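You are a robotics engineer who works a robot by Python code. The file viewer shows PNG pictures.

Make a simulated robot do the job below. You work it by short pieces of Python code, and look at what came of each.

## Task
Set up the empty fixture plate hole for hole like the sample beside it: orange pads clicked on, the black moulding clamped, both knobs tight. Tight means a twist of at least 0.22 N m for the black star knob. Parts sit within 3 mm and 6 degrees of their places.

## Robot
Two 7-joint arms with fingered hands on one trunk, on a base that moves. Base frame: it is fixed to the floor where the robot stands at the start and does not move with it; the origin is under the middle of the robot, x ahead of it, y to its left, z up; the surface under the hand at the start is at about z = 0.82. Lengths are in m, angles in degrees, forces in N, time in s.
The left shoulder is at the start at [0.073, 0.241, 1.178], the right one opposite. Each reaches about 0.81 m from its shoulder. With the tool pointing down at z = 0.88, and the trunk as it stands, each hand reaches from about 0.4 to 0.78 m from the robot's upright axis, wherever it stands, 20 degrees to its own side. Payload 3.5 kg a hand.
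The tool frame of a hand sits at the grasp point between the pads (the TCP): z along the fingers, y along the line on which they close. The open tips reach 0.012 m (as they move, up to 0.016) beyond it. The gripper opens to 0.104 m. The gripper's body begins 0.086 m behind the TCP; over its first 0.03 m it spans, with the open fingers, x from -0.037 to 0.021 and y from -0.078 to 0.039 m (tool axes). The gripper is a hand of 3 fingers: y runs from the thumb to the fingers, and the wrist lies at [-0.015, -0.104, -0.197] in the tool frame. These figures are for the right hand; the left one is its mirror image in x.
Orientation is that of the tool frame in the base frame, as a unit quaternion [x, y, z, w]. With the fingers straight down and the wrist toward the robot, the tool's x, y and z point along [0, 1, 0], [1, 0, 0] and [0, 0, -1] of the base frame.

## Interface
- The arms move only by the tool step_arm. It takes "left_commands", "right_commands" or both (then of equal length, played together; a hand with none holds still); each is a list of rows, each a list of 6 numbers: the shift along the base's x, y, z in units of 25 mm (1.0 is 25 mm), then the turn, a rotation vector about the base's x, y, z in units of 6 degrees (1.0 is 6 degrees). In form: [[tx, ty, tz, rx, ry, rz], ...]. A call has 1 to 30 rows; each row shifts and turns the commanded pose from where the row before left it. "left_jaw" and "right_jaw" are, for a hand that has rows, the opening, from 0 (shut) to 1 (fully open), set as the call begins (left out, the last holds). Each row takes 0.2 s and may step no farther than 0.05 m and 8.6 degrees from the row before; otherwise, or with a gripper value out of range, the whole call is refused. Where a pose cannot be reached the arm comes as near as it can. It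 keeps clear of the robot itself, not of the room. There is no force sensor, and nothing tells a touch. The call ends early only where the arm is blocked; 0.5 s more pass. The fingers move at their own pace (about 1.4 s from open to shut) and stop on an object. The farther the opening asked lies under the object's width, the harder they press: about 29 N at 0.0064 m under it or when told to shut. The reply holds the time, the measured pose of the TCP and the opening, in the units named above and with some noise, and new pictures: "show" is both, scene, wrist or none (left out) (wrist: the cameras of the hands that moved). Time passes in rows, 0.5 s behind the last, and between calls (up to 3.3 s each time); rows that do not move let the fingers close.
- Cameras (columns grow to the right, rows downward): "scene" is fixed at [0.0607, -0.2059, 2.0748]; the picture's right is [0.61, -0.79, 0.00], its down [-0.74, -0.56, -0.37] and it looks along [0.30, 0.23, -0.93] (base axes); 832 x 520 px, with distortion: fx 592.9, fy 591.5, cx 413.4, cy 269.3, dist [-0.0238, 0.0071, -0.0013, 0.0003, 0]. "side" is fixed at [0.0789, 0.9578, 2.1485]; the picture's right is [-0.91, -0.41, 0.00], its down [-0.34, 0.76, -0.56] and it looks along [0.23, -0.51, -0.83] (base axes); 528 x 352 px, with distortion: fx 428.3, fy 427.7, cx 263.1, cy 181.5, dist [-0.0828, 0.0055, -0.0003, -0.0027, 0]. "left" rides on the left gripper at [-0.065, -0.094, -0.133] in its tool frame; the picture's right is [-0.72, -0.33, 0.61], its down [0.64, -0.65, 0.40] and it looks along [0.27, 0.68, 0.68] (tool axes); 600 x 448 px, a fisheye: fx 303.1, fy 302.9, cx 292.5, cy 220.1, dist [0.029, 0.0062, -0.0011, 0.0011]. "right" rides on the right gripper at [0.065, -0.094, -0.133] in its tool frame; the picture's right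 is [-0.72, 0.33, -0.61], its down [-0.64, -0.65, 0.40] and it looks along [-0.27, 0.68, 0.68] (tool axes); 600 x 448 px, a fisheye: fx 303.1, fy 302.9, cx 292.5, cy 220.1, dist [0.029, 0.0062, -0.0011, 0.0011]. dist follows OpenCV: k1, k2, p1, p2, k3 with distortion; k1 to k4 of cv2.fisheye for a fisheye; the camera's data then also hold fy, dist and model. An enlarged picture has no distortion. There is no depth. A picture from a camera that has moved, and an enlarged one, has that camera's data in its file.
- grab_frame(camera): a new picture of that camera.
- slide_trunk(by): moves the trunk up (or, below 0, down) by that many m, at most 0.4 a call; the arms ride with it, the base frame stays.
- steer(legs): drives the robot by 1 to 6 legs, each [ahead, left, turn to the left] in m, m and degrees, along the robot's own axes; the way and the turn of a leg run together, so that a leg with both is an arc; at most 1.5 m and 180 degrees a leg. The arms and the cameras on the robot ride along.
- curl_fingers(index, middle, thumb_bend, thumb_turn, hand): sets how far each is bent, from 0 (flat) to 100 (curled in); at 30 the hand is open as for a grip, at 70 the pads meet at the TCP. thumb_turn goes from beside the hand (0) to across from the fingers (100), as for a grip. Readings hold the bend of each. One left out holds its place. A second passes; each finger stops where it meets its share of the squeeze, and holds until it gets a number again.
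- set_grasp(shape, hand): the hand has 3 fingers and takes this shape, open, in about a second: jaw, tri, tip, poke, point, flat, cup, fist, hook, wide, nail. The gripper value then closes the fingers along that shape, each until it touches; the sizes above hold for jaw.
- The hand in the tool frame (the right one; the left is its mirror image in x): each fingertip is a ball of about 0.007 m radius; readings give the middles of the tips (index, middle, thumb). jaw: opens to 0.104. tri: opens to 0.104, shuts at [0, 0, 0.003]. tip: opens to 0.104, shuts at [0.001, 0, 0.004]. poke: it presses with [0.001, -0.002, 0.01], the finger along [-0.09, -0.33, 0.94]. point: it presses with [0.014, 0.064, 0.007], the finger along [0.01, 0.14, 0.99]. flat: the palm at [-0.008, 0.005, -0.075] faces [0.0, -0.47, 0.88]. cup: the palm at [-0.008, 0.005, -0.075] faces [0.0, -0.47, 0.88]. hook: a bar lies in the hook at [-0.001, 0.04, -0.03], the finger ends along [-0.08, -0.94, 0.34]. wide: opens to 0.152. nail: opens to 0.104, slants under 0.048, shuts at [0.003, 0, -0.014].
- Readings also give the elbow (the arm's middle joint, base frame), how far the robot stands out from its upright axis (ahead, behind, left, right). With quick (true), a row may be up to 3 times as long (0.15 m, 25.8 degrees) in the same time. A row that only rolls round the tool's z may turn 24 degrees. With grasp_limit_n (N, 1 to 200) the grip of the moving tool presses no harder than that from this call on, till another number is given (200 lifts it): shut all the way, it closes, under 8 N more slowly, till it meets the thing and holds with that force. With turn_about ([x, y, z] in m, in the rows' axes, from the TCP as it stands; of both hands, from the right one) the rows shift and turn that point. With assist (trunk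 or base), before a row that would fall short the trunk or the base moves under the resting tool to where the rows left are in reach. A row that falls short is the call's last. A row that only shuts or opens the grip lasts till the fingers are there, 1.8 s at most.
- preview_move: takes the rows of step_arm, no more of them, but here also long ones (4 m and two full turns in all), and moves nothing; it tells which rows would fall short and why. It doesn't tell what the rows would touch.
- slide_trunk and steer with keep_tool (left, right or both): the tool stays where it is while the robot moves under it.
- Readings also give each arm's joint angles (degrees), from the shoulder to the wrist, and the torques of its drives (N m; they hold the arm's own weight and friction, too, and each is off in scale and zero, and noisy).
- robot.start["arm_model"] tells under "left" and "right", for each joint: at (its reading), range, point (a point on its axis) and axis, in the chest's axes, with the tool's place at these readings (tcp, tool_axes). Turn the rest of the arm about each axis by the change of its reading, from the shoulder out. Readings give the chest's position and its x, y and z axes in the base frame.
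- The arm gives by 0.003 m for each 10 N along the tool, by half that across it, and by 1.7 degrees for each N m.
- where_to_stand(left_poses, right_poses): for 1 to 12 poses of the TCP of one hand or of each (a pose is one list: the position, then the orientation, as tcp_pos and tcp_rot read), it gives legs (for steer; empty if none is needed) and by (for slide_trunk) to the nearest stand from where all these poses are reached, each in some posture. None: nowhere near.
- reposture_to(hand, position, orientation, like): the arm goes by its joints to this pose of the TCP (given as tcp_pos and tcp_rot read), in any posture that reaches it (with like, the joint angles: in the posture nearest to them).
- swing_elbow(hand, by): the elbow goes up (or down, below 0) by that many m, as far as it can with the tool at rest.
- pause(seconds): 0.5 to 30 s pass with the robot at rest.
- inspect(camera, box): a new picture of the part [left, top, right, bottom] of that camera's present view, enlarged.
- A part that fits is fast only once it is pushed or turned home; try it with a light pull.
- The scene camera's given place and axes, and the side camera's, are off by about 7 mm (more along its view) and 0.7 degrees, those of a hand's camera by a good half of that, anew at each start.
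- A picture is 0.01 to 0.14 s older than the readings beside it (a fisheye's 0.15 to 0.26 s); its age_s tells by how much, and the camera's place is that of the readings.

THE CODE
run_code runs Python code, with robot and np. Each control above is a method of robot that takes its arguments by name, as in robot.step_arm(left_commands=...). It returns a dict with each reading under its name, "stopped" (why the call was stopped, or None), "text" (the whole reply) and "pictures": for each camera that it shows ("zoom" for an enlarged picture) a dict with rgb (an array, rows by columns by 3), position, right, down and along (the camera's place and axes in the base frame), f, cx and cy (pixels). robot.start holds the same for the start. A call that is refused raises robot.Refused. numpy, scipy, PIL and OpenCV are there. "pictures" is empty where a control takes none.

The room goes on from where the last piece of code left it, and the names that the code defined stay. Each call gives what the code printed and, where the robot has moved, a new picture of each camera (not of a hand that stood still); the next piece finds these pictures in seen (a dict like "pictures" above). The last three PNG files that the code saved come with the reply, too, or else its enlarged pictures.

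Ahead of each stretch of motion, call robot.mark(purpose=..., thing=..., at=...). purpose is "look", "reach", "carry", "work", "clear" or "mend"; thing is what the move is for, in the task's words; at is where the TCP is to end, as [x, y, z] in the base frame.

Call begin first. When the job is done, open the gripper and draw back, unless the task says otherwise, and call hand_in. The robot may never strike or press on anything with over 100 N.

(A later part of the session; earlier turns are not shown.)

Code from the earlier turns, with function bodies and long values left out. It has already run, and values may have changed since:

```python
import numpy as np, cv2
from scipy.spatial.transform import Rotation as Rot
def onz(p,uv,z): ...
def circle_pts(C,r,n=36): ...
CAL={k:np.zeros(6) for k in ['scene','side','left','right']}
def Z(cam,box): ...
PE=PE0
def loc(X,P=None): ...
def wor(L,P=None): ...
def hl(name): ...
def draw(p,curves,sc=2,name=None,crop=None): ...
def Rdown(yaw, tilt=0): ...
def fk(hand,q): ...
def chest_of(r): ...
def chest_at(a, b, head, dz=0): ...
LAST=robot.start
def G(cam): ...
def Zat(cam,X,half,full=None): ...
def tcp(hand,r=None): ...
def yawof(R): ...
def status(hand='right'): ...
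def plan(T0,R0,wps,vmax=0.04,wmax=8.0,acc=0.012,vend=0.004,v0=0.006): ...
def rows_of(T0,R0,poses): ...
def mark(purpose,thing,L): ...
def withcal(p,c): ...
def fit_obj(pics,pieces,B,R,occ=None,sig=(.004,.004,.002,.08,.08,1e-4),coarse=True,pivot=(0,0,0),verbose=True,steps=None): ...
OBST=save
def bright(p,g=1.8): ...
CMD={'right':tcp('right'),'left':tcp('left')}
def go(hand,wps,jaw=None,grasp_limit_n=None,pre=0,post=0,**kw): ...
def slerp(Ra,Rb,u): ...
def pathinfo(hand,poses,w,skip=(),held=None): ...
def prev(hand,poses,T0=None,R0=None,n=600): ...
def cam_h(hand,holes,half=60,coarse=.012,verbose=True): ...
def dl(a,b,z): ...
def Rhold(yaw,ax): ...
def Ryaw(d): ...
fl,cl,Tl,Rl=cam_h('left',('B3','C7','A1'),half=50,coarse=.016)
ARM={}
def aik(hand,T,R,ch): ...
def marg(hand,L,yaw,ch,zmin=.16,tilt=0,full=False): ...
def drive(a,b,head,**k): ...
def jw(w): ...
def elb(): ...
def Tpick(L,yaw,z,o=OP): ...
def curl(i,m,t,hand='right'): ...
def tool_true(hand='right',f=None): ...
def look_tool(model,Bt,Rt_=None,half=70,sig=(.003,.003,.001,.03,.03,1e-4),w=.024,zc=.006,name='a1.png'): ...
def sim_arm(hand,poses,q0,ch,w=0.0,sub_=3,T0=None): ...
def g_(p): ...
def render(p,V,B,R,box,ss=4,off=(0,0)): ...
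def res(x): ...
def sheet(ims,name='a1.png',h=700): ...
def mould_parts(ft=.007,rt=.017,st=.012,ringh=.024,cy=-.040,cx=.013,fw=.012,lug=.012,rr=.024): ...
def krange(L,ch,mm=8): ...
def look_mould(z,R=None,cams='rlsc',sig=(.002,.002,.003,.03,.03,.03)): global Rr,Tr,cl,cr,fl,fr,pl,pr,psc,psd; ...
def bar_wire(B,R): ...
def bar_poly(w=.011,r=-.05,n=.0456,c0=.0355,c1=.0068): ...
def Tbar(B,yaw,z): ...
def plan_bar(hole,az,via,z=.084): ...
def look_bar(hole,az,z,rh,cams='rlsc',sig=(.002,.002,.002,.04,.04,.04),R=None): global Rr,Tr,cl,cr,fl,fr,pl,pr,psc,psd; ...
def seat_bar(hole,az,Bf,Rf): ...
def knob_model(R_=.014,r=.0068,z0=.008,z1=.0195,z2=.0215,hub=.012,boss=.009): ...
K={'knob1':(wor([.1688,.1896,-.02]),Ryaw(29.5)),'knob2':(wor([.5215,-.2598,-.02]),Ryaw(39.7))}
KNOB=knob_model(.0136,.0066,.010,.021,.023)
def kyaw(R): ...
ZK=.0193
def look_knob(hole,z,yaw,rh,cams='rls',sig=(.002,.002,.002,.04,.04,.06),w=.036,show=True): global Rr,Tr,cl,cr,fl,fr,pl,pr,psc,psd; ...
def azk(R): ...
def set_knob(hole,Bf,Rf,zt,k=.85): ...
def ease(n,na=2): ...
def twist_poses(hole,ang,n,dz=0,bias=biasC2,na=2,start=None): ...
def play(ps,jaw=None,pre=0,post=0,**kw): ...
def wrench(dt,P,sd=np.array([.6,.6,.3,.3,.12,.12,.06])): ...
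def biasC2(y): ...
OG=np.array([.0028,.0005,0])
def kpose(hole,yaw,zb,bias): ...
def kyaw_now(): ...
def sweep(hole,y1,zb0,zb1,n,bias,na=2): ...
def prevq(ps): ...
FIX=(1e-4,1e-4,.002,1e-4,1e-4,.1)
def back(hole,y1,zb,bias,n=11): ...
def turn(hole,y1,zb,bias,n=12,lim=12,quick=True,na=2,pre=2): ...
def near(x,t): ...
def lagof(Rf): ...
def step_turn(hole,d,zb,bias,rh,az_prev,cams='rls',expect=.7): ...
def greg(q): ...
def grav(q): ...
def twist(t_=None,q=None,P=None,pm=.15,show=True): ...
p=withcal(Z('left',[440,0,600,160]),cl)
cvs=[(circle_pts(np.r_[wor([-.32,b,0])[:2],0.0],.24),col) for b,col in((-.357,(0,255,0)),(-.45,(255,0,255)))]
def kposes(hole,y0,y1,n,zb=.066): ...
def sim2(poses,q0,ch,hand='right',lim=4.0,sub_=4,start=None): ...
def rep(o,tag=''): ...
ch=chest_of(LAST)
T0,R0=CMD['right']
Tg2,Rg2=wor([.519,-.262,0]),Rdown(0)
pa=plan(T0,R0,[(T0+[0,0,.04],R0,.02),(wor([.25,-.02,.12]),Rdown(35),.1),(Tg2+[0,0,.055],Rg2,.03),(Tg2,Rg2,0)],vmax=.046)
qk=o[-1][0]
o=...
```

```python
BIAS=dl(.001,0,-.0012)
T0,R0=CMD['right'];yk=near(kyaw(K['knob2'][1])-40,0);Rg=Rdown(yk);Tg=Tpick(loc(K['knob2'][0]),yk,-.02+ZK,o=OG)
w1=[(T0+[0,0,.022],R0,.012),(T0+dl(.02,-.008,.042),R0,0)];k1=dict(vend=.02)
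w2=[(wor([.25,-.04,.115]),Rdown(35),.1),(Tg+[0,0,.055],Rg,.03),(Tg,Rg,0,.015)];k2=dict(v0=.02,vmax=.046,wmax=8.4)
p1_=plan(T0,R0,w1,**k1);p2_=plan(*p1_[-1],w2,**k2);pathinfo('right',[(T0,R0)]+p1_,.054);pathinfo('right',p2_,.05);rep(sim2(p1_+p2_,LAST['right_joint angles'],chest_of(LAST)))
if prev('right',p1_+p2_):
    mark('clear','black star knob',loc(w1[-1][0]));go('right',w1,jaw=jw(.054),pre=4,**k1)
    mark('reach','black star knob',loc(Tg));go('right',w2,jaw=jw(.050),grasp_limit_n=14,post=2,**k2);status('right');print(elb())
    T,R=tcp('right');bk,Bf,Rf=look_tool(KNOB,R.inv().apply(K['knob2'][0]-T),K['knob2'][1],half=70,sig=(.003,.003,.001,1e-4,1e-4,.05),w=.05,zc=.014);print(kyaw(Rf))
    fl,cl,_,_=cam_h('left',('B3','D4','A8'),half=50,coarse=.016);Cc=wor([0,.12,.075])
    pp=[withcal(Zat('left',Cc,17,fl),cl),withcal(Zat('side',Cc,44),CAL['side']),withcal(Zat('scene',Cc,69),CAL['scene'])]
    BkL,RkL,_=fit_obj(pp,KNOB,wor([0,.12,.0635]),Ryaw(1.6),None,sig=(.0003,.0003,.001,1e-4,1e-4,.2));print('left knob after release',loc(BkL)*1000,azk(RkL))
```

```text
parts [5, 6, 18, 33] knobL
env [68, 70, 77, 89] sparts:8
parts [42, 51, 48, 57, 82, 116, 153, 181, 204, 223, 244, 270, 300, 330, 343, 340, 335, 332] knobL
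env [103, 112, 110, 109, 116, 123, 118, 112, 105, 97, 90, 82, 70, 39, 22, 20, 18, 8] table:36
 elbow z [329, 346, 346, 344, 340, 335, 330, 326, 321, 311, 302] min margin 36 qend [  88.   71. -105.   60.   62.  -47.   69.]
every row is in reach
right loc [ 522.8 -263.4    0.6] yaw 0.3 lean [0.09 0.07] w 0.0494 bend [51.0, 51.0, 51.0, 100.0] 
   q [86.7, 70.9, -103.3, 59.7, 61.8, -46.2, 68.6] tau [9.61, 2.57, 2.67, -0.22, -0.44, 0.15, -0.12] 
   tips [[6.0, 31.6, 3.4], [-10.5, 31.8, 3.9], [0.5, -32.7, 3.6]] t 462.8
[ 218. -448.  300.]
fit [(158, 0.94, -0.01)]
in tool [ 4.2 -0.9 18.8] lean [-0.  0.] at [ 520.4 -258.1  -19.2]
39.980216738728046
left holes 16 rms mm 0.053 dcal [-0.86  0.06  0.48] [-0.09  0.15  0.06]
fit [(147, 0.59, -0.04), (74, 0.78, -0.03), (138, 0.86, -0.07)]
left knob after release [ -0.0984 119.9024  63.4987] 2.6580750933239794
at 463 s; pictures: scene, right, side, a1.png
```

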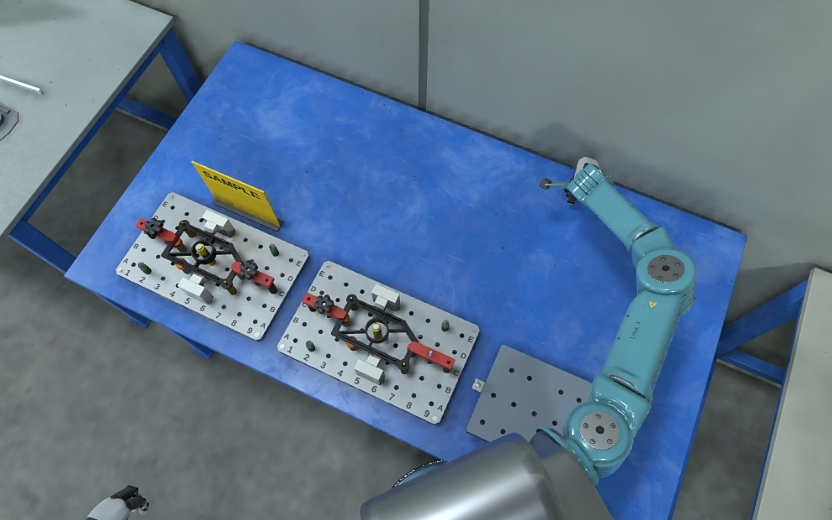

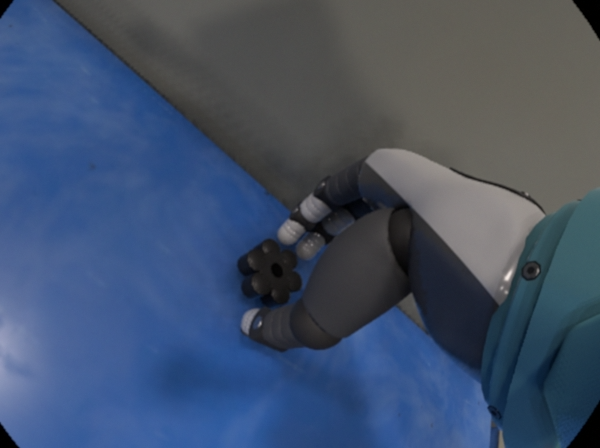

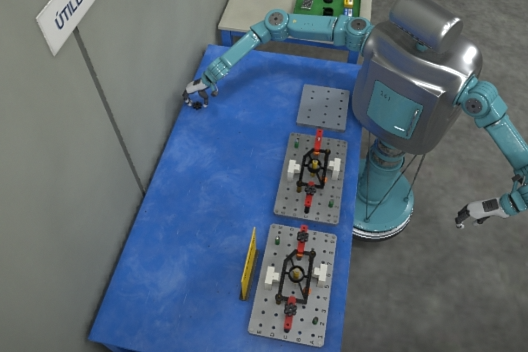

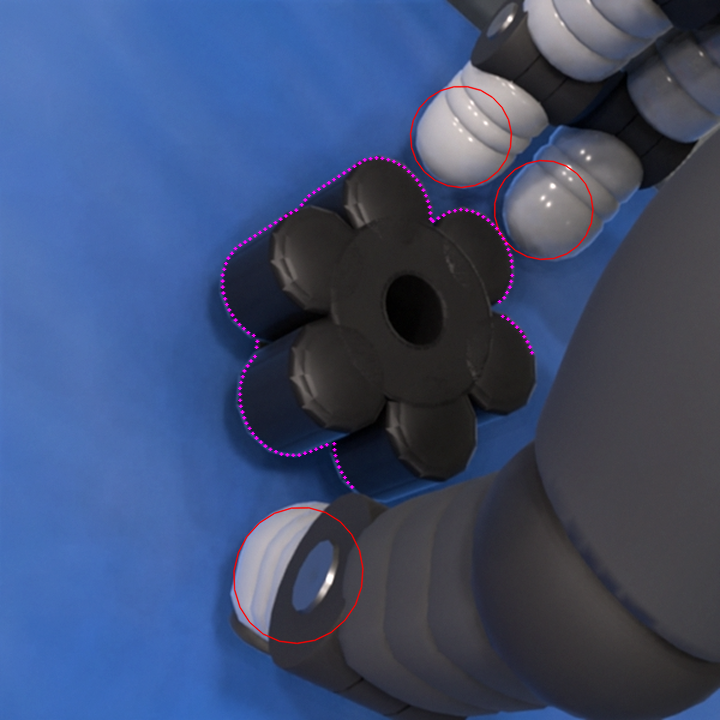

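```python
mark('reach','black star knob',loc(CMD['right'][0]));curl(61,61,65)
T0,R0=CMD['right'];w1=[(T0+[0,0,.04],R0,.025,.015),(wor([.33,-.2,.11]),Rdown(70),0)];ps=plan(T0,R0,w1,wmax=8.4);pathinfo('right',ps,.034)
if LAST['right_gripper_width']>.024 and prev('right',ps):
    mark('carry','black star knob',[0,-.12,.088]);go('right',w1,wmax=8.4);status('right');print(elb())
    drive(-.320,-.380,40,keep_tool='right');status('right');print(elb())
    T,R=tcp('right');bk,Bf,Rf=look_tool(KNOB,np.array([.003,.0005,.0192]),Ryaw(yawof(R)+40),half=70,sig=(.002,.002,.001,.03,.03,.1),w=.034,zc=.014);print(azk(Rf)-yawof(R))
```

```text
right loc [ 522.8 -263.5    0.9] yaw 0.2 lean [0.09 0.07] w 0.0299 bend [57.0, 62.0, 65.0, 100.0] 
   q [86.8, 70.9, -103.3, 59.8, 61.8, -46.3, 68.6] tau [9.28, 1.96, 2.55, -0.14, -0.28, 0.05, -0.21] 
   tips [[6.4, 24.4, 3.9], [-11.8, 17.5, 4.4], [1.7, -19.8, 5.4]] t 464.1
parts [335, 340, 334, 316, 299, 285, 275, 269, 266, 265, 266, 257, 252] green1
env [19, 25, 33, 51, 67, 75, 82, 90, 98, 106, 112, 116, 118] table:36
every row is in reach
right loc [ 331.1 -199.7  110.5] yaw 69.9 lean [-0.06 -0.22] w 0.0293 bend [56.0, 62.0, 66.0, 100.0] 
   q [94.5, 92.8, -91.1, 103.6, 88.5, -48.0, 0.9] tau [5.96, -0.64, 4.14, 0.47, 0.17, 0.41, -0.1] 
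   tips [[5.8, 25.1, 4.2], [-11.1, 18.3, 3.4], [0.1, -19.3, 5.4]] t 467.1
[ 190. -550.  332.]
leg [ -0.018  -0.014 -19.733]
base (-321, -379, np.float64(39.9)) clock: 470.5 | left_tcp_pos: [-0.0644, 0.19, 1.0114] | left_tcp_rot: [0.692, 0.722, -0.002, 0.0] | left_gripper_width: 0.0265 | left_shape: jaw | left_bend: [59.0, 59.0, 60.0, 100.0] | left_fingertips: [[-0.0062,
right loc [ 330.9 -199.4  109.1] yaw 70.0 lean [-0.08  0.14] w 0.0293 bend [56.0, 62.0, 66.0, 100.0] 
   q [93.3, 52.6, -87.7, 82.5, 87.1, -50.6, 0.1] tau [13.52, 0.14, 4.13, 0.95, 0.19, 0.53, -0.17] 
   tips [[5.8, 25.1, 4.2], [-11.1, 18.3, 3.4], [0.1, -19.3, 5.4]] t 470.5
[ 187. -555.  321.]
fit [(136, 0.91, -0.01)]
in tool [ 3.7  2.3 18.6] lean [-4.6 -1.7] at [ 327.7 -196.5   90.3]
41.116290170743795
at 471 s; pictures: scene, right, left, side, a1.png
```

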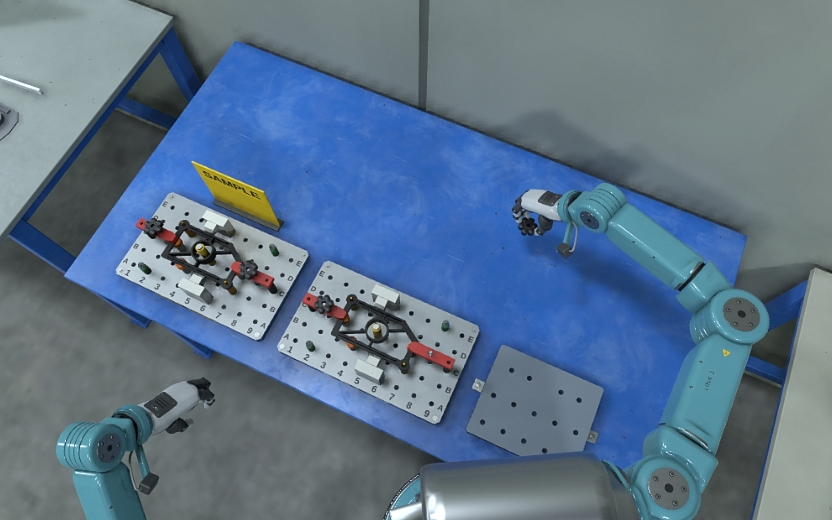

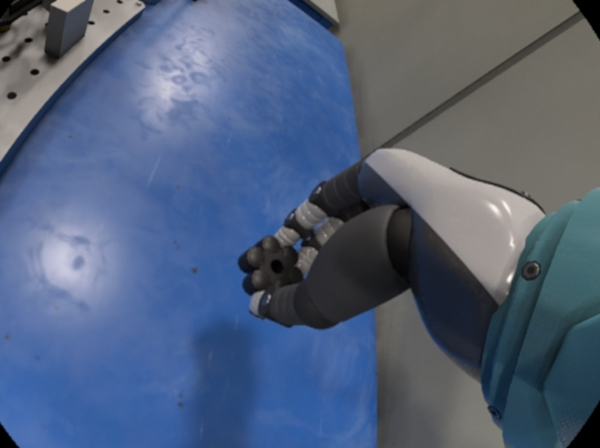

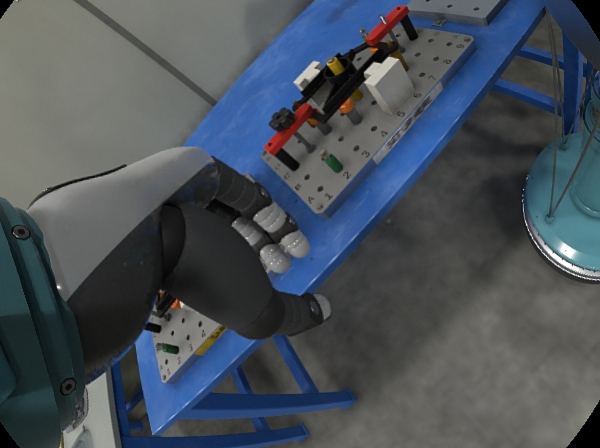

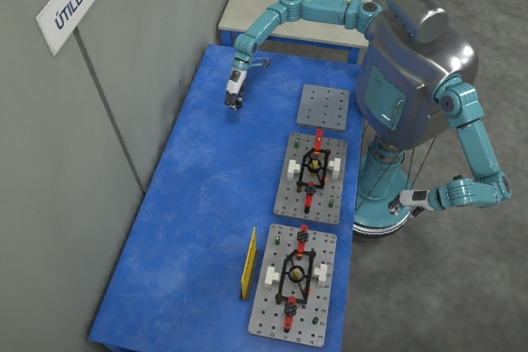

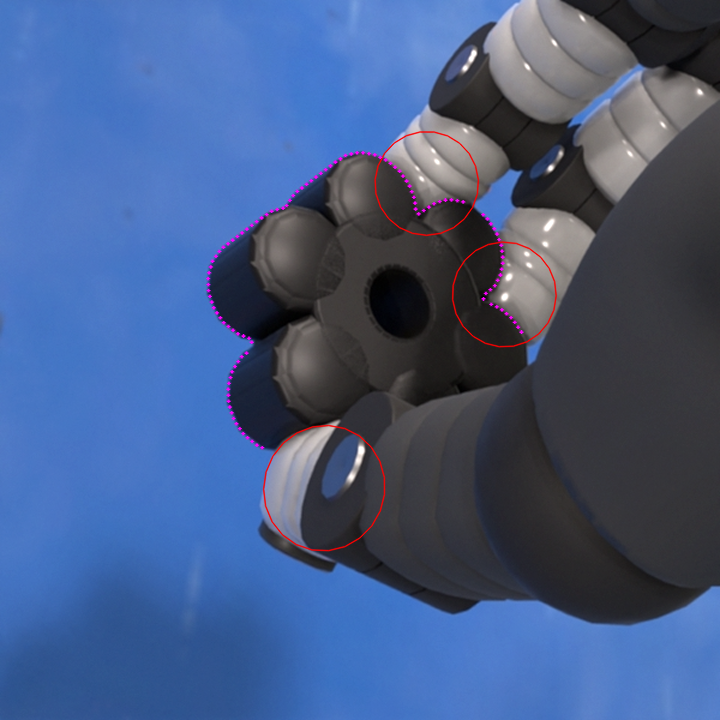

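```python
f,c,Tt_,Rt_=tool_true();axk=Rt_.inv().apply(Rf.apply([0,0,1]));axk=axk*.7+np.array([0,0,-1])*.3;axk/=np.linalg.norm(axk)
BIAS=dl(.0005,0,-.0015)
T0,R0=CMD['right'];Rt=Rhold(232,axk);Tt=wor(hl('C8')+[0,0,.085])-Rt.apply(bk)-BIAS
wps=[(wor([.14,-.15,.125]),Rdown(160),.06),(Tt+dl(.02,-.003,.022),Rhold(220,axk),.02),(Tt+[0,0,.012],Rt,.008),(Tt,Rt,0,.012)];ps=plan(T0,R0,wps,wmax=8.4);print(len(ps))
pathinfo('right',ps,.036,held=(np.array([bk-[0,0,.009],bk-[0,0,.016]]),np.array([.01,.0205])));o=sim2(ps,LAST['right_joint angles'],chest_of(LAST));rep(o)
rep(sim2(kposes('C8',232,-8,17),o[-1][0],chest_of(LAST)))
RH8=('D8','D9','B9','B8','E9','A8','E7','A9')
if prev('right',ps):
    go('right',wps,post=2,wmax=8.4);status('right');print(elb())
    Bf,Rf=look_knob('C8',.085,232+41,RH8,cams='rlsc')
```

```text
23
parts [246, 235, 217, 198, 178, 160, 143, 126, 112, 98, 88, 79, 72, 68, 67, 56, 45, 36, 33, 32, 31, 27, 20] studC8
env [117, 118, 120, 121, 122, 124, 125, 127, 125, 118, 114, 113, 113, 113, 113, 113, 113, 113, 114, 112, 107, 101, 92] plate:18
held [106, 107, 108, 110, 111, 113, 114, 116, 116, 103, 91, 80, 71, 64, 60, 59, 54, 41, 31, 23, 17, 10, 1] studC8
 elbow z [318, 315, 310, 307, 305, 304, 305, 308, 311, 314, 314, 309] min margin 3 qend [  93.   -1.  -88.   67.  113. -110. -118.]
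 elbow z [295, 286, 281, 288, 299, 286, 271, 287, 341] min margin 3 qend [ 101.    0. -102.  105.   72. -111.  152.]
every row is in reach
right loc [  -3.1 -116.6  105.9] yaw -127.8 lean [3.48 0.14] w 0.0293 bend [56.0, 63.0, 66.0, 100.0] 
   q [97.1, -0.7, -93.8, 67.7, 118.3, -106.6, -119.5] tau [13.97, -1.15, 3.34, 0.67, 0.68, -0.4, -0.1] 
   tips [[6.7, 24.2, 3.9], [-11.2, 16.9, 2.4], [0.1, -19.3, 5.4]] t 475.6
[  95. -298.  327.]
fit [(137, 0.8, 0.0), (189, 0.67, 0.05), (30, 0.26, -0.35), None]
knob base [  -1.46 -121.99   85.91] lean [ 1.7 -0.8] lobe az 33.7 true-cmd [-0.4 -1.8  0.2] in tool [ 3.3  2.9 19.3] hand yaw -127.8
at 476 s; pictures: scene, right, side, a1.png
```

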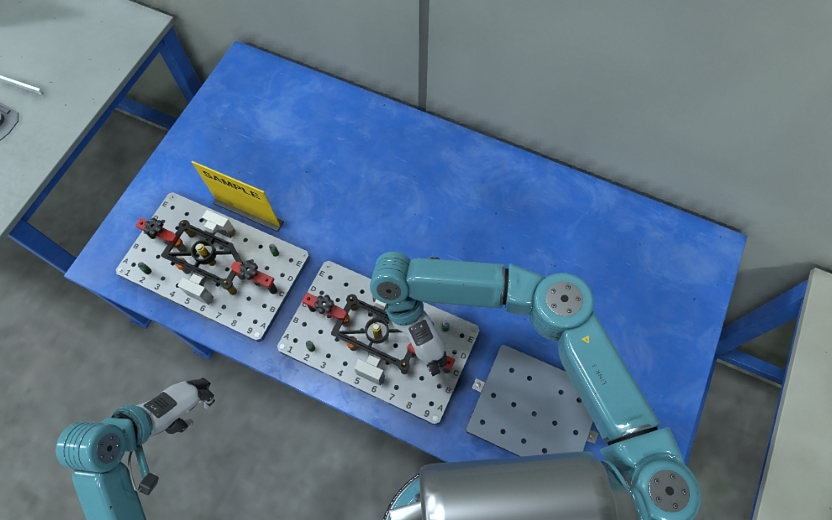

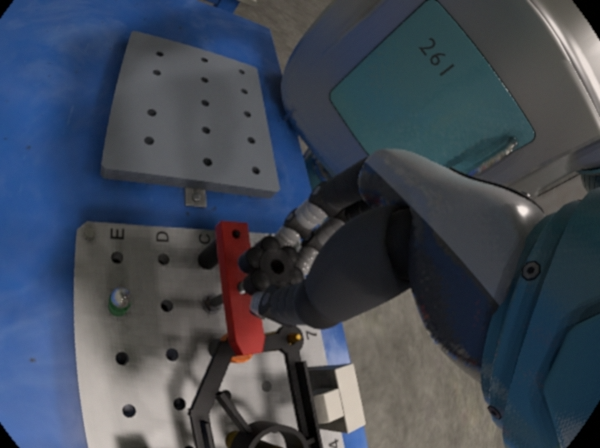

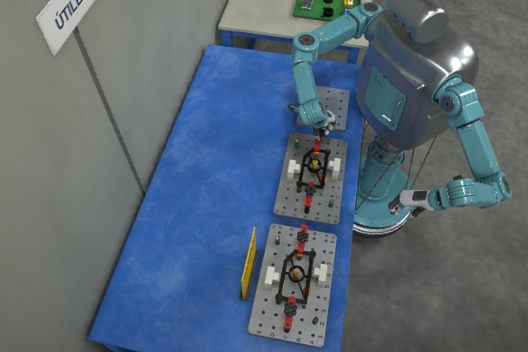

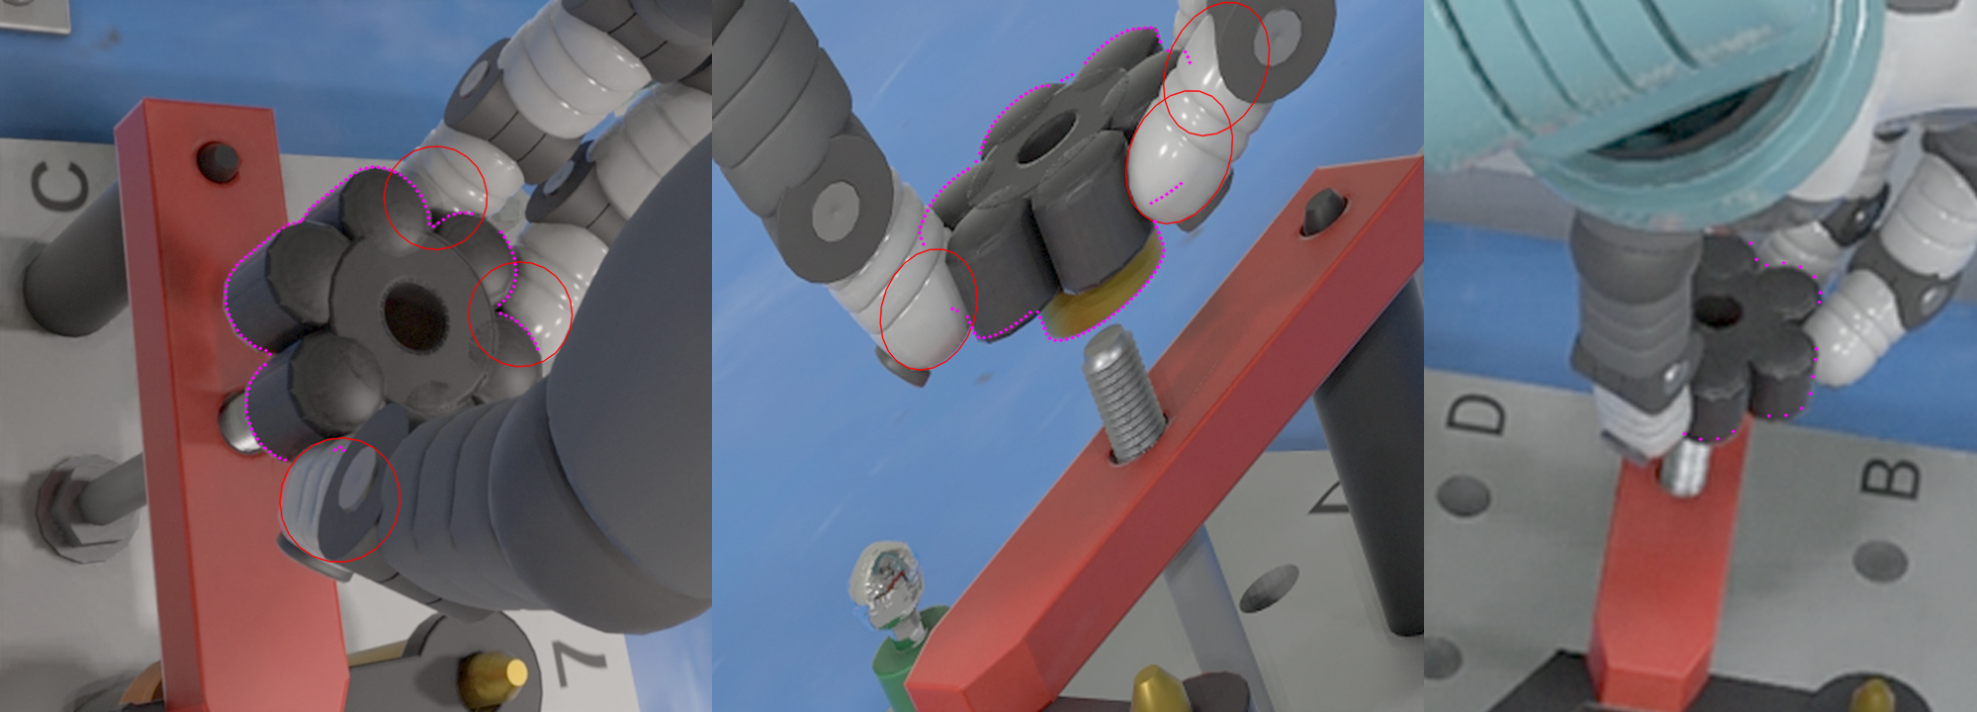

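```python
if set_knob('C8',Bf,Rf,.0665): Bf,Rf=look_knob('C8',.0687,azk(Rf),RH8,cams='rls',sig=(.001,.001,.003,.03,.03,.06));twist()
```

```text
every row is in reach
right loc [  -1.8 -114.    87.6] yaw -127.8 lean [ 4.98 -0.44] w 0.0292 bend [56.0, 62.0, 65.0, 100.0] 
   q [95.4, -2.0, -95.1, 65.7, 116.0, -106.1, -120.2] tau [12.45, -2.81, 2.33, 0.38, 0.31, 0.28, -0.24] 
   tips [[7.1, 24.4, 5.1], [-12.7, 18.2, 3.9], [-1.3, -17.9, 3.7]] t 477.9
force (array([-2.3287,  2.352 , -5.542 ]), np.float64(-4.513003647791662)) cmd [  -2.1673 -113.7478   85.4698]
fit [(134, 0.72, -0.04), (176, 0.68, 0.03), (30, 0.1, -0.35)]
knob base [  -0.   -120.17   68.69] lean [ 0.7 -0. ] lobe az 35.5 true-cmd [ 0.6 -1.9  1.2] in tool [ 2.7  3.5 18.1] hand yaw -127.9
  F(robot axes) [ 0.6  1.9 -5.8] Mxy [-0.14 -0.03] clockwise twist -0.03 +- 0.07
at 478 s; pictures: scene, right, side, a1.png
```

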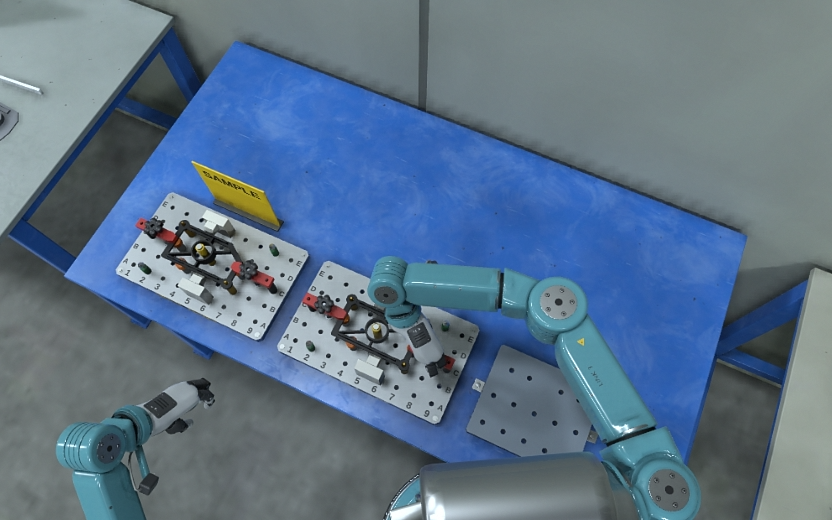

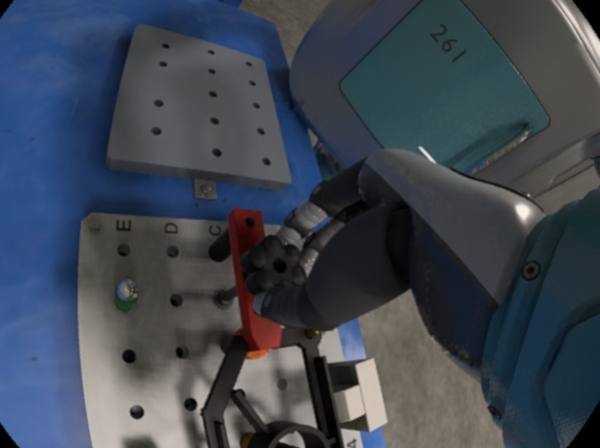

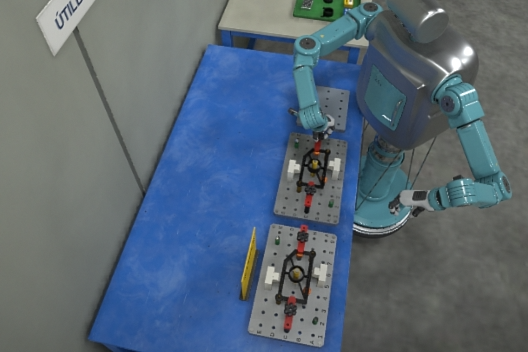

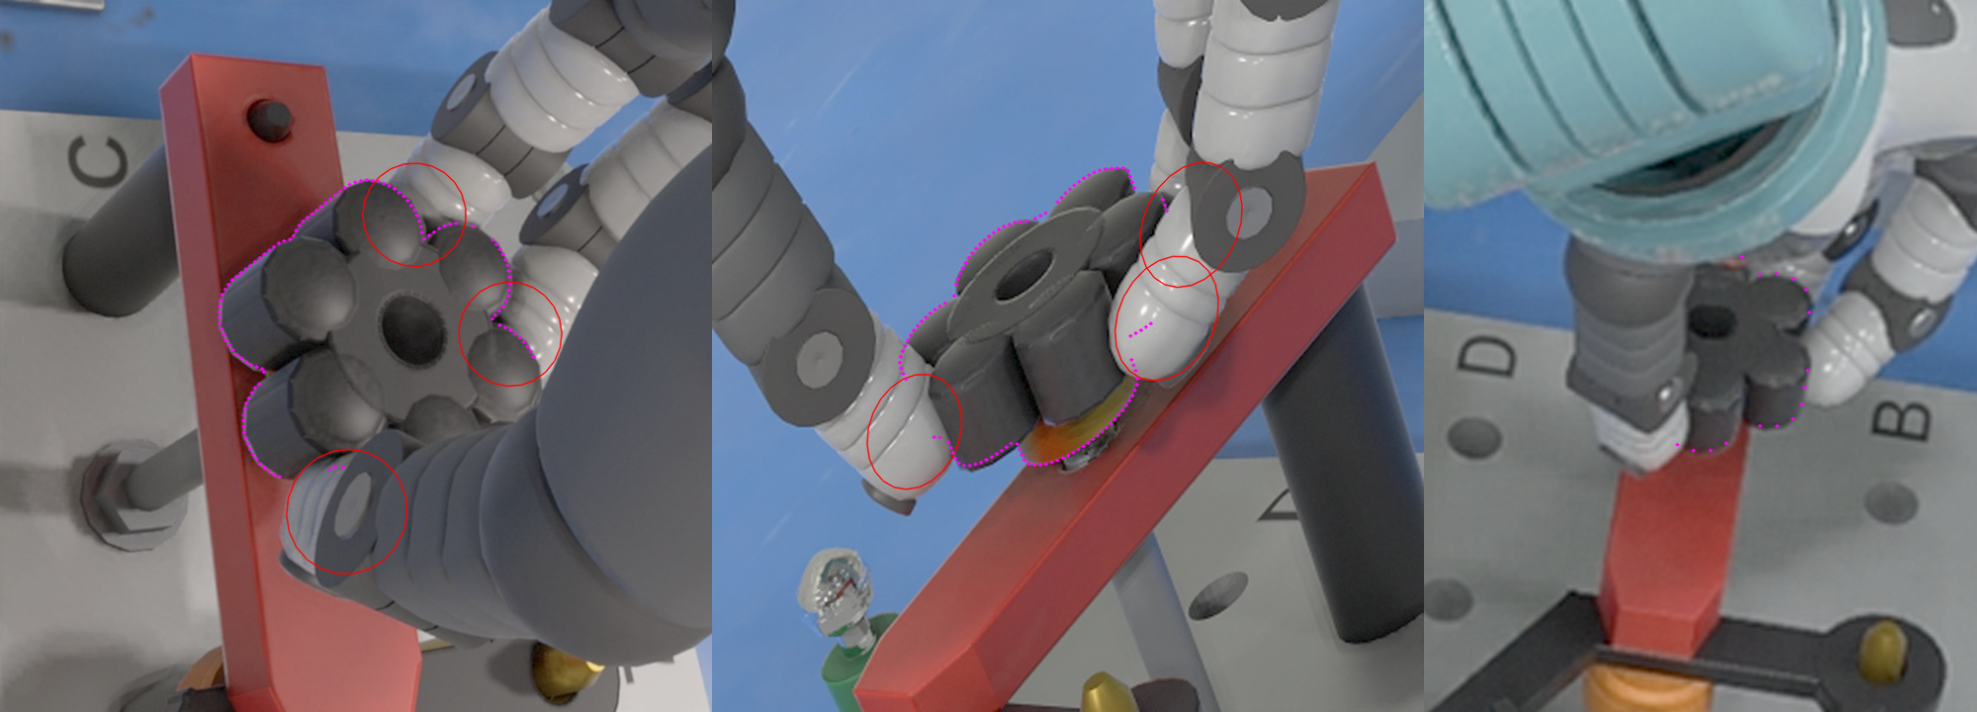

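```python
import inspect as _ins
def biasC8(y):
    ys=[-20,170,232];B=np.array([[.0008,-.0004,-.001],[.0002,-.0009,-.0007],[-.0004,-.0018,.0002]])
    return dl(*[np.interp(y,ys,B[:,k]) for k in range(3)])
status();print(kyaw_now(),RH8)
for ang in (-180,-210,-240):
    ps=twist_poses('C8',ang,30,dz=-.0008,bias=biasC8,na=1)
    print(ang,prevq(ps),max(np.linalg.norm(r[3:])*6 for r in rows_of(*CMD['right'],ps)));rep(sim2(ps,LAST['right_joint angles'],chest_of(LAST)))
print(ARM['right']['rg'])
```

```text
right loc [  -1.8 -114.    87.6] yaw -127.8 lean [ 4.98 -0.44] w 0.0292 bend [56.0, 62.0, 65.0, 100.0] 
   q [95.4, -2.0, -95.1, 65.7, 116.0, -106.1, -120.2] tau [12.45, -2.81, 2.33, 0.38, 0.31, 0.28, -0.24] 
   tips [[7.1, 24.4, 5.1], [-12.7, 18.2, 3.9], [-1.3, -17.9, 3.7]] t 477.9
232.11906405060708 ('D8', 'D9', 'B9', 'B8', 'E9', 'A8', 'E7', 'A9')
-180 True 6.206896551724167
 elbow z [314, 312, 310, 309, 309, 311, 315, 322, 333, 346, 354, 351, 345, 340, 336] min margin 9 qend [ 100.   24. -102.  126.   49.  -79.   99.]
-210 True 7.241379310344856
 elbow z [314, 311, 309, 309, 310, 314, 322, 336, 350, 354, 348, 341, 336, 331, 324] min margin 9 qend [  97.   13.  -99.  121.   54. -101.  127.]
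-240 True 8.275862068965537
 elbow z [314, 311, 309, 309, 312, 320, 334, 351, 354, 346, 340, 334, 327, 317, 323] min margin 3 qend [  98.    4.  -99.  110.   68. -111.  154.]
[[ -66.  170.]
 [ -23.  147.]
 [-147.  147.]
 [   2.  144.]
 [-164.  164.]
 [-115.  115.]
 [-172.  172.]]
at 478 s; pictures: scene, side
```

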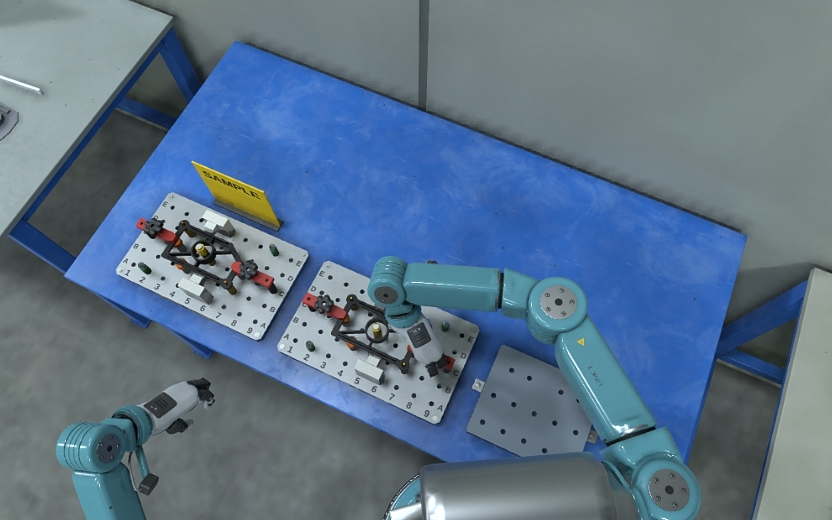

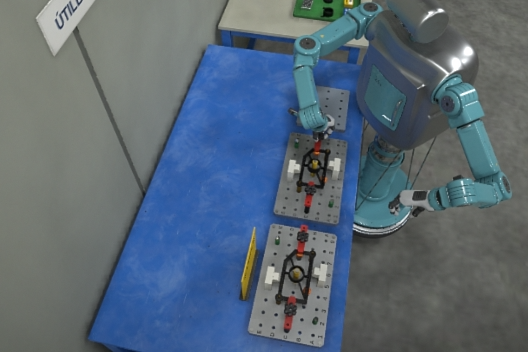

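```python
ps=twist_poses('C8',-238,30,dz=-.0008,bias=biasC8,na=1)
assert prevq(ps)
mark('work','black star knob',loc(ps[-1][0]));play(ps,post=2);status();print(elb())
FIXs=globals().get('FIX');print(FIXs)
Bf,Rf=look_knob('C8',.068,35.5-238,RH8,cams='rls');print('lag',lagof(Rf))
```

```text
right loc [  -4.7 -126.2   87.2] yaw -6.3 lean [-2.03  4.6 ] w 0.0296 bend [55.0, 61.0, 65.0, 100.0] 
   q [102.9, 2.9, -103.6, 110.9, 71.0, -105.5, 155.1] tau [11.32, 0.52, 2.32, -0.08, -0.4, -0.59, -0.16] 
   tips [[7.3, 26.6, 4.7], [-10.8, 18.5, 4.5], [-0.3, -17.9, 4.0]] t 484.8
[ 110. -313.  354.]
(0.0001, 0.0001, 0.002, 0.0001, 0.0001, 0.1)
fit [(142, 0.89, -0.08), (157, 0.76, 0.05), (55, 0.71, -0.07)]
knob base [  -0.33 -119.86   68.14] lean [0.2 0.2] lobe az 36.5 true-cmd [-0.4 -0.4  0.1] in tool [ 3.6  3.5 18. ] hand yaw -6.3
lag 3.2500646156777577
at 485 s; pictures: scene, right, side, a1.png
```

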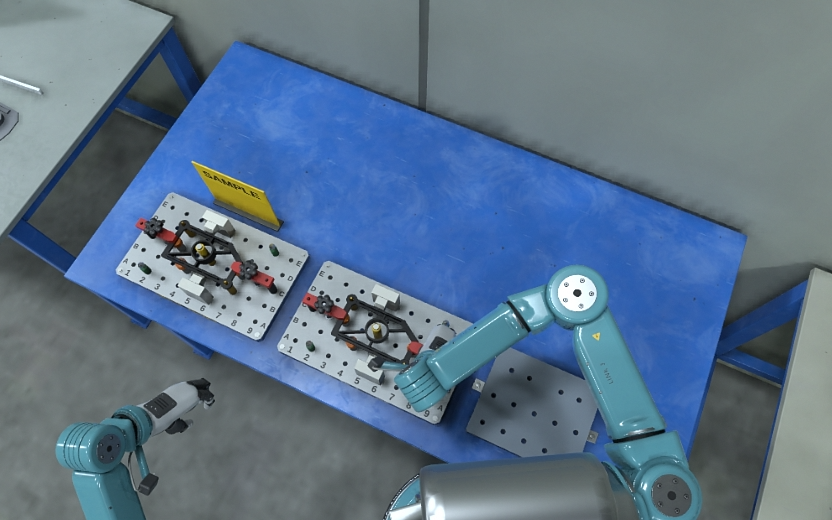

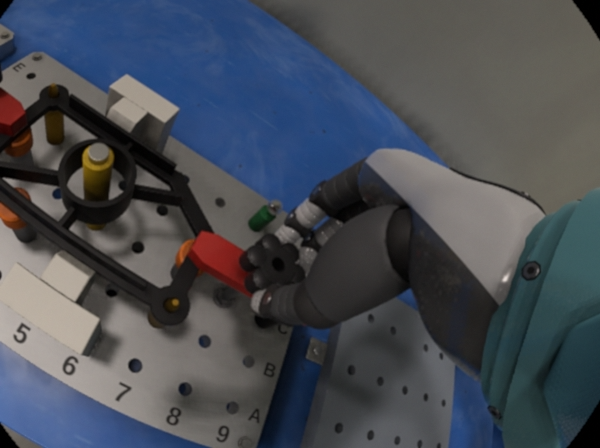

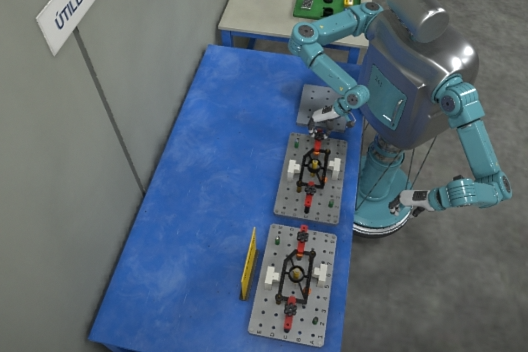

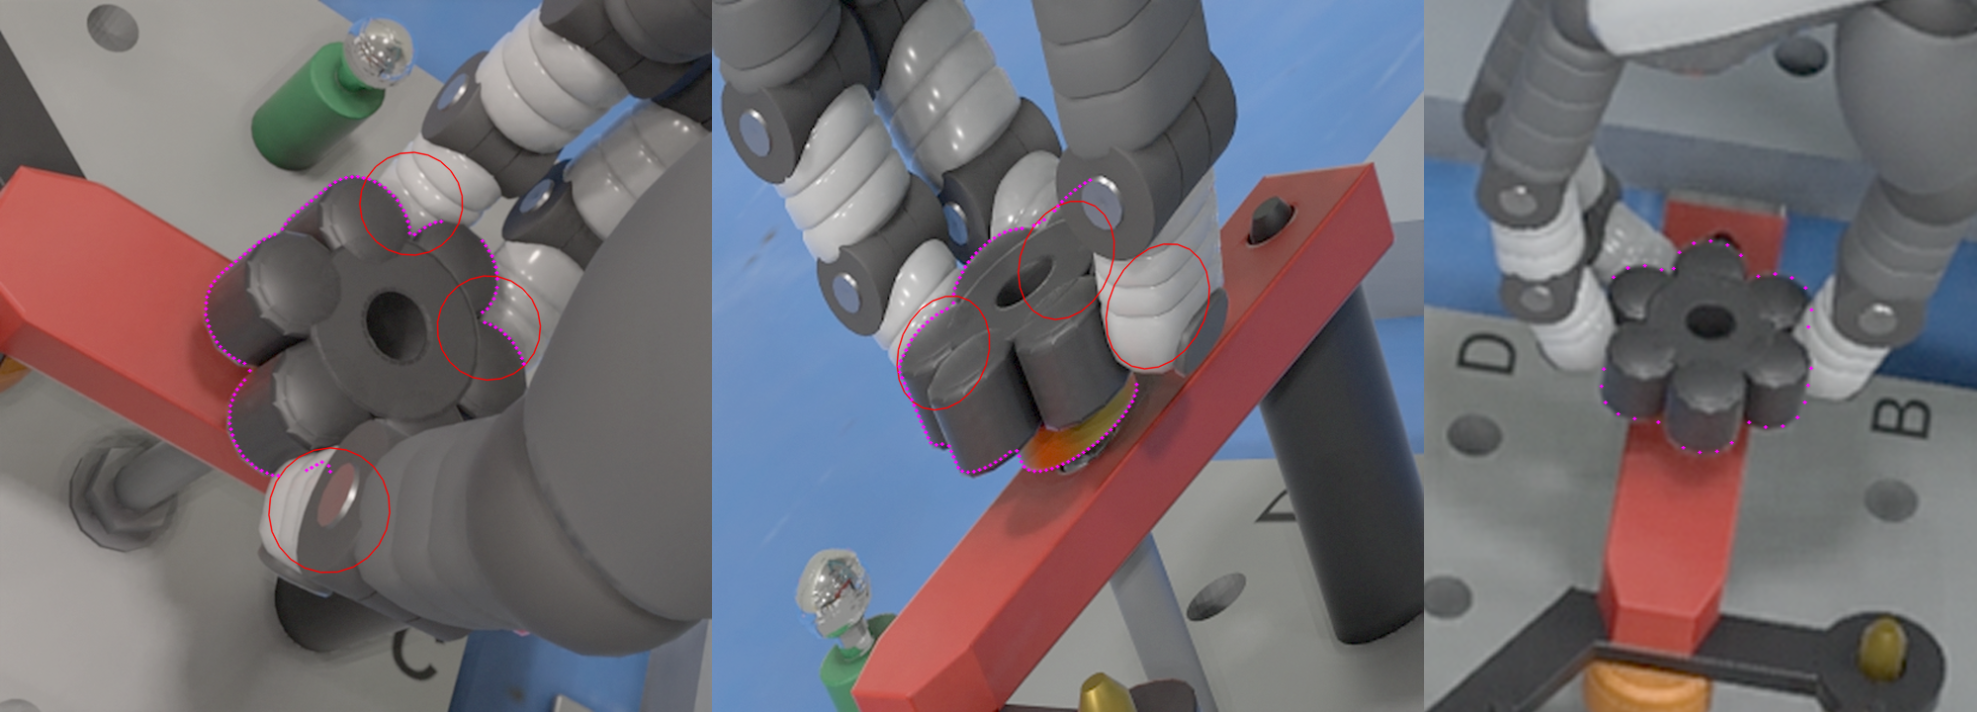

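```python
def biasC8(y):
    ys=[-20,170,232];B=np.array([[.0000,-.0004,-.0007],[.0002,-.0009,-.0007],[-.0004,-.0018,.0000]])
    return dl(*[np.interp(y,ys,B[:,k]) for k in range(3)])
az=36.5;zb=.0680;TOT8=239
yh=near(az-40.4,232);print(yh)
ps=sweep('C8',yh,zb,zb,14,biasC8);print(max(np.linalg.norm(r[3:])*6 for r in rows_of(*CMD['right'],ps)));o=sim2(ps,LAST['right_joint angles'],chest_of(LAST));rep(o)
back('C8',yh,zb,biasC8,14);status();print(elb())
Bf,Rf=look_knob('C8',zb,az,RH8,cams='rls',sig=FIX,w=.052);print('lag',lagof(Rf))
```

```text
236.1
20.177605008157933
 elbow z [358, 376, 389, 416, 346, 328, 328] min margin 10 qend [  98.   -2. -101.   63.  123. -105. -129.]
right loc [  -2.8 -116.3   86.2] yaw -123.9 lean [-0.11  0.05] w 0.0516 bend [50.0, 50.0, 50.0, 100.0] 
   q [96.6, -1.8, -98.1, 64.1, 120.4, -105.7, -128.3] tau [13.7, -2.32, 3.1, 0.32, 0.51, -0.5, -0.22] 
   tips [[6.6, 34.0, 4.0], [-11.4, 33.4, 4.1], [0.6, -34.4, 2.5]] t 489.9
[  92. -295.  323.]
fit [(156, 0.82, -0.07), (241, 0.76, 0.08), (36, 0.47, -0.22)]
knob base [   0.15 -120.11   67.85] lean [0. 0.] lobe az 36.4 true-cmd [-0.3 -1.5 -0.7] in tool [ 3.   0.8 18.8] hand yaw -124.2
lag 1.0687020569979495
at 490 s; pictures: scene, right, side, a1.png
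```

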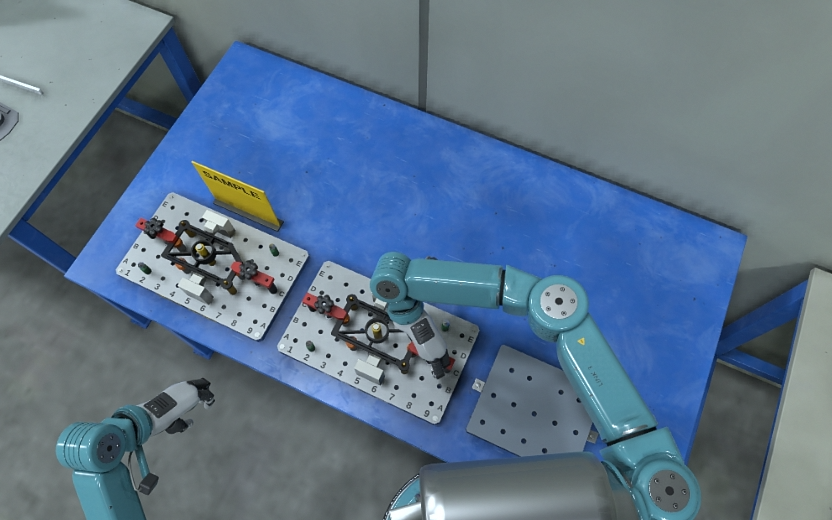

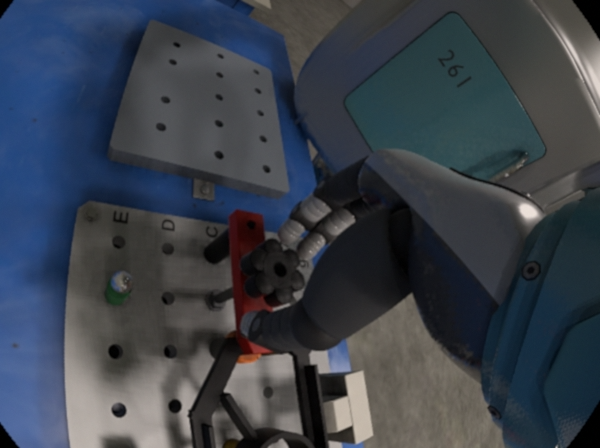

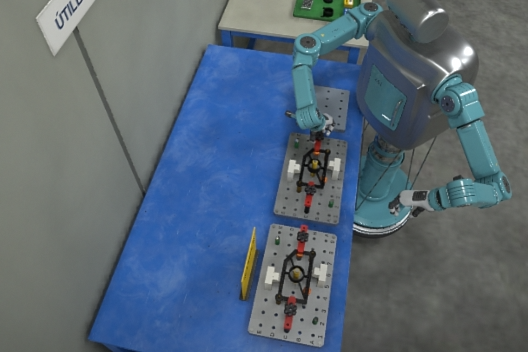

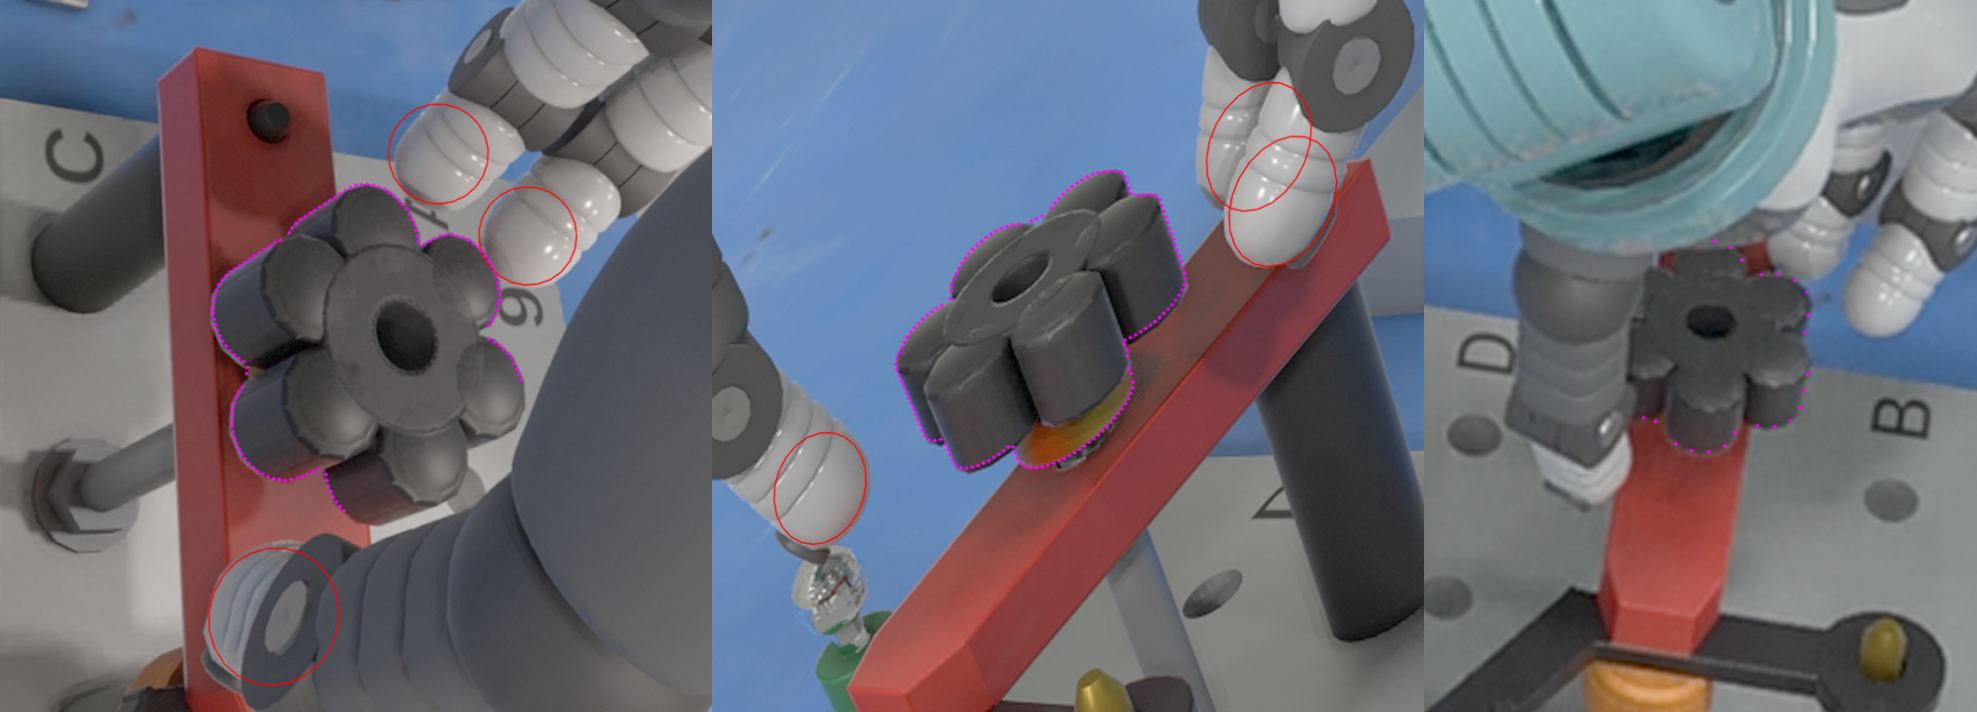

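```python
def biasC8(y):
    ys=[-20,170,232];B=np.array([[.0000,-.0004,-.0007],[.0002,-.0009,-.0007],[-.0003,-.0016,-.0005]])
    return dl(*[np.interp(y,ys,B[:,k]) for k in range(3)])
zb=.06785
turn('C8',-4,zb,biasC8,16,lim=12);status();print(elb())
Bf,Rf=look_knob('C8',.067,az-237,RH8,cams='rls',sig=FIX);print('lag',lagof(Rf))
```

```text
right loc [  -1.4 -124.1   86.7] yaw -3.8 lean [0.02 0.16] w 0.0279 bend [58.0, 61.0, 60.0, 100.0] 
   q [106.0, -0.1, -106.3, 107.8, 74.2, -104.7, 150.9] tau [12.69, 0.61, 3.35, -0.54, -1.35, -0.59, 0.06] 
   tips [[6.0, 22.7, 4.0], [-11.4, 18.8, 2.3], [0.4, -19.3, 3.1]] t 495.6
[  97. -301.  366.]
fit [(129, 0.88, -0.12), (160, 0.73, 0.09), (54, 0.74, -0.05)]
knob base [  -0.24 -119.85   67.2 ] lean [0. 0.] lobe az 35.3 true-cmd [-0.1 -1.  -0.9] in tool [ 3.5  0.4 18.6] hand yaw -3.9
lag -0.3154089314380144
at 496 s; pictures: scene, right, side, a1.png
```

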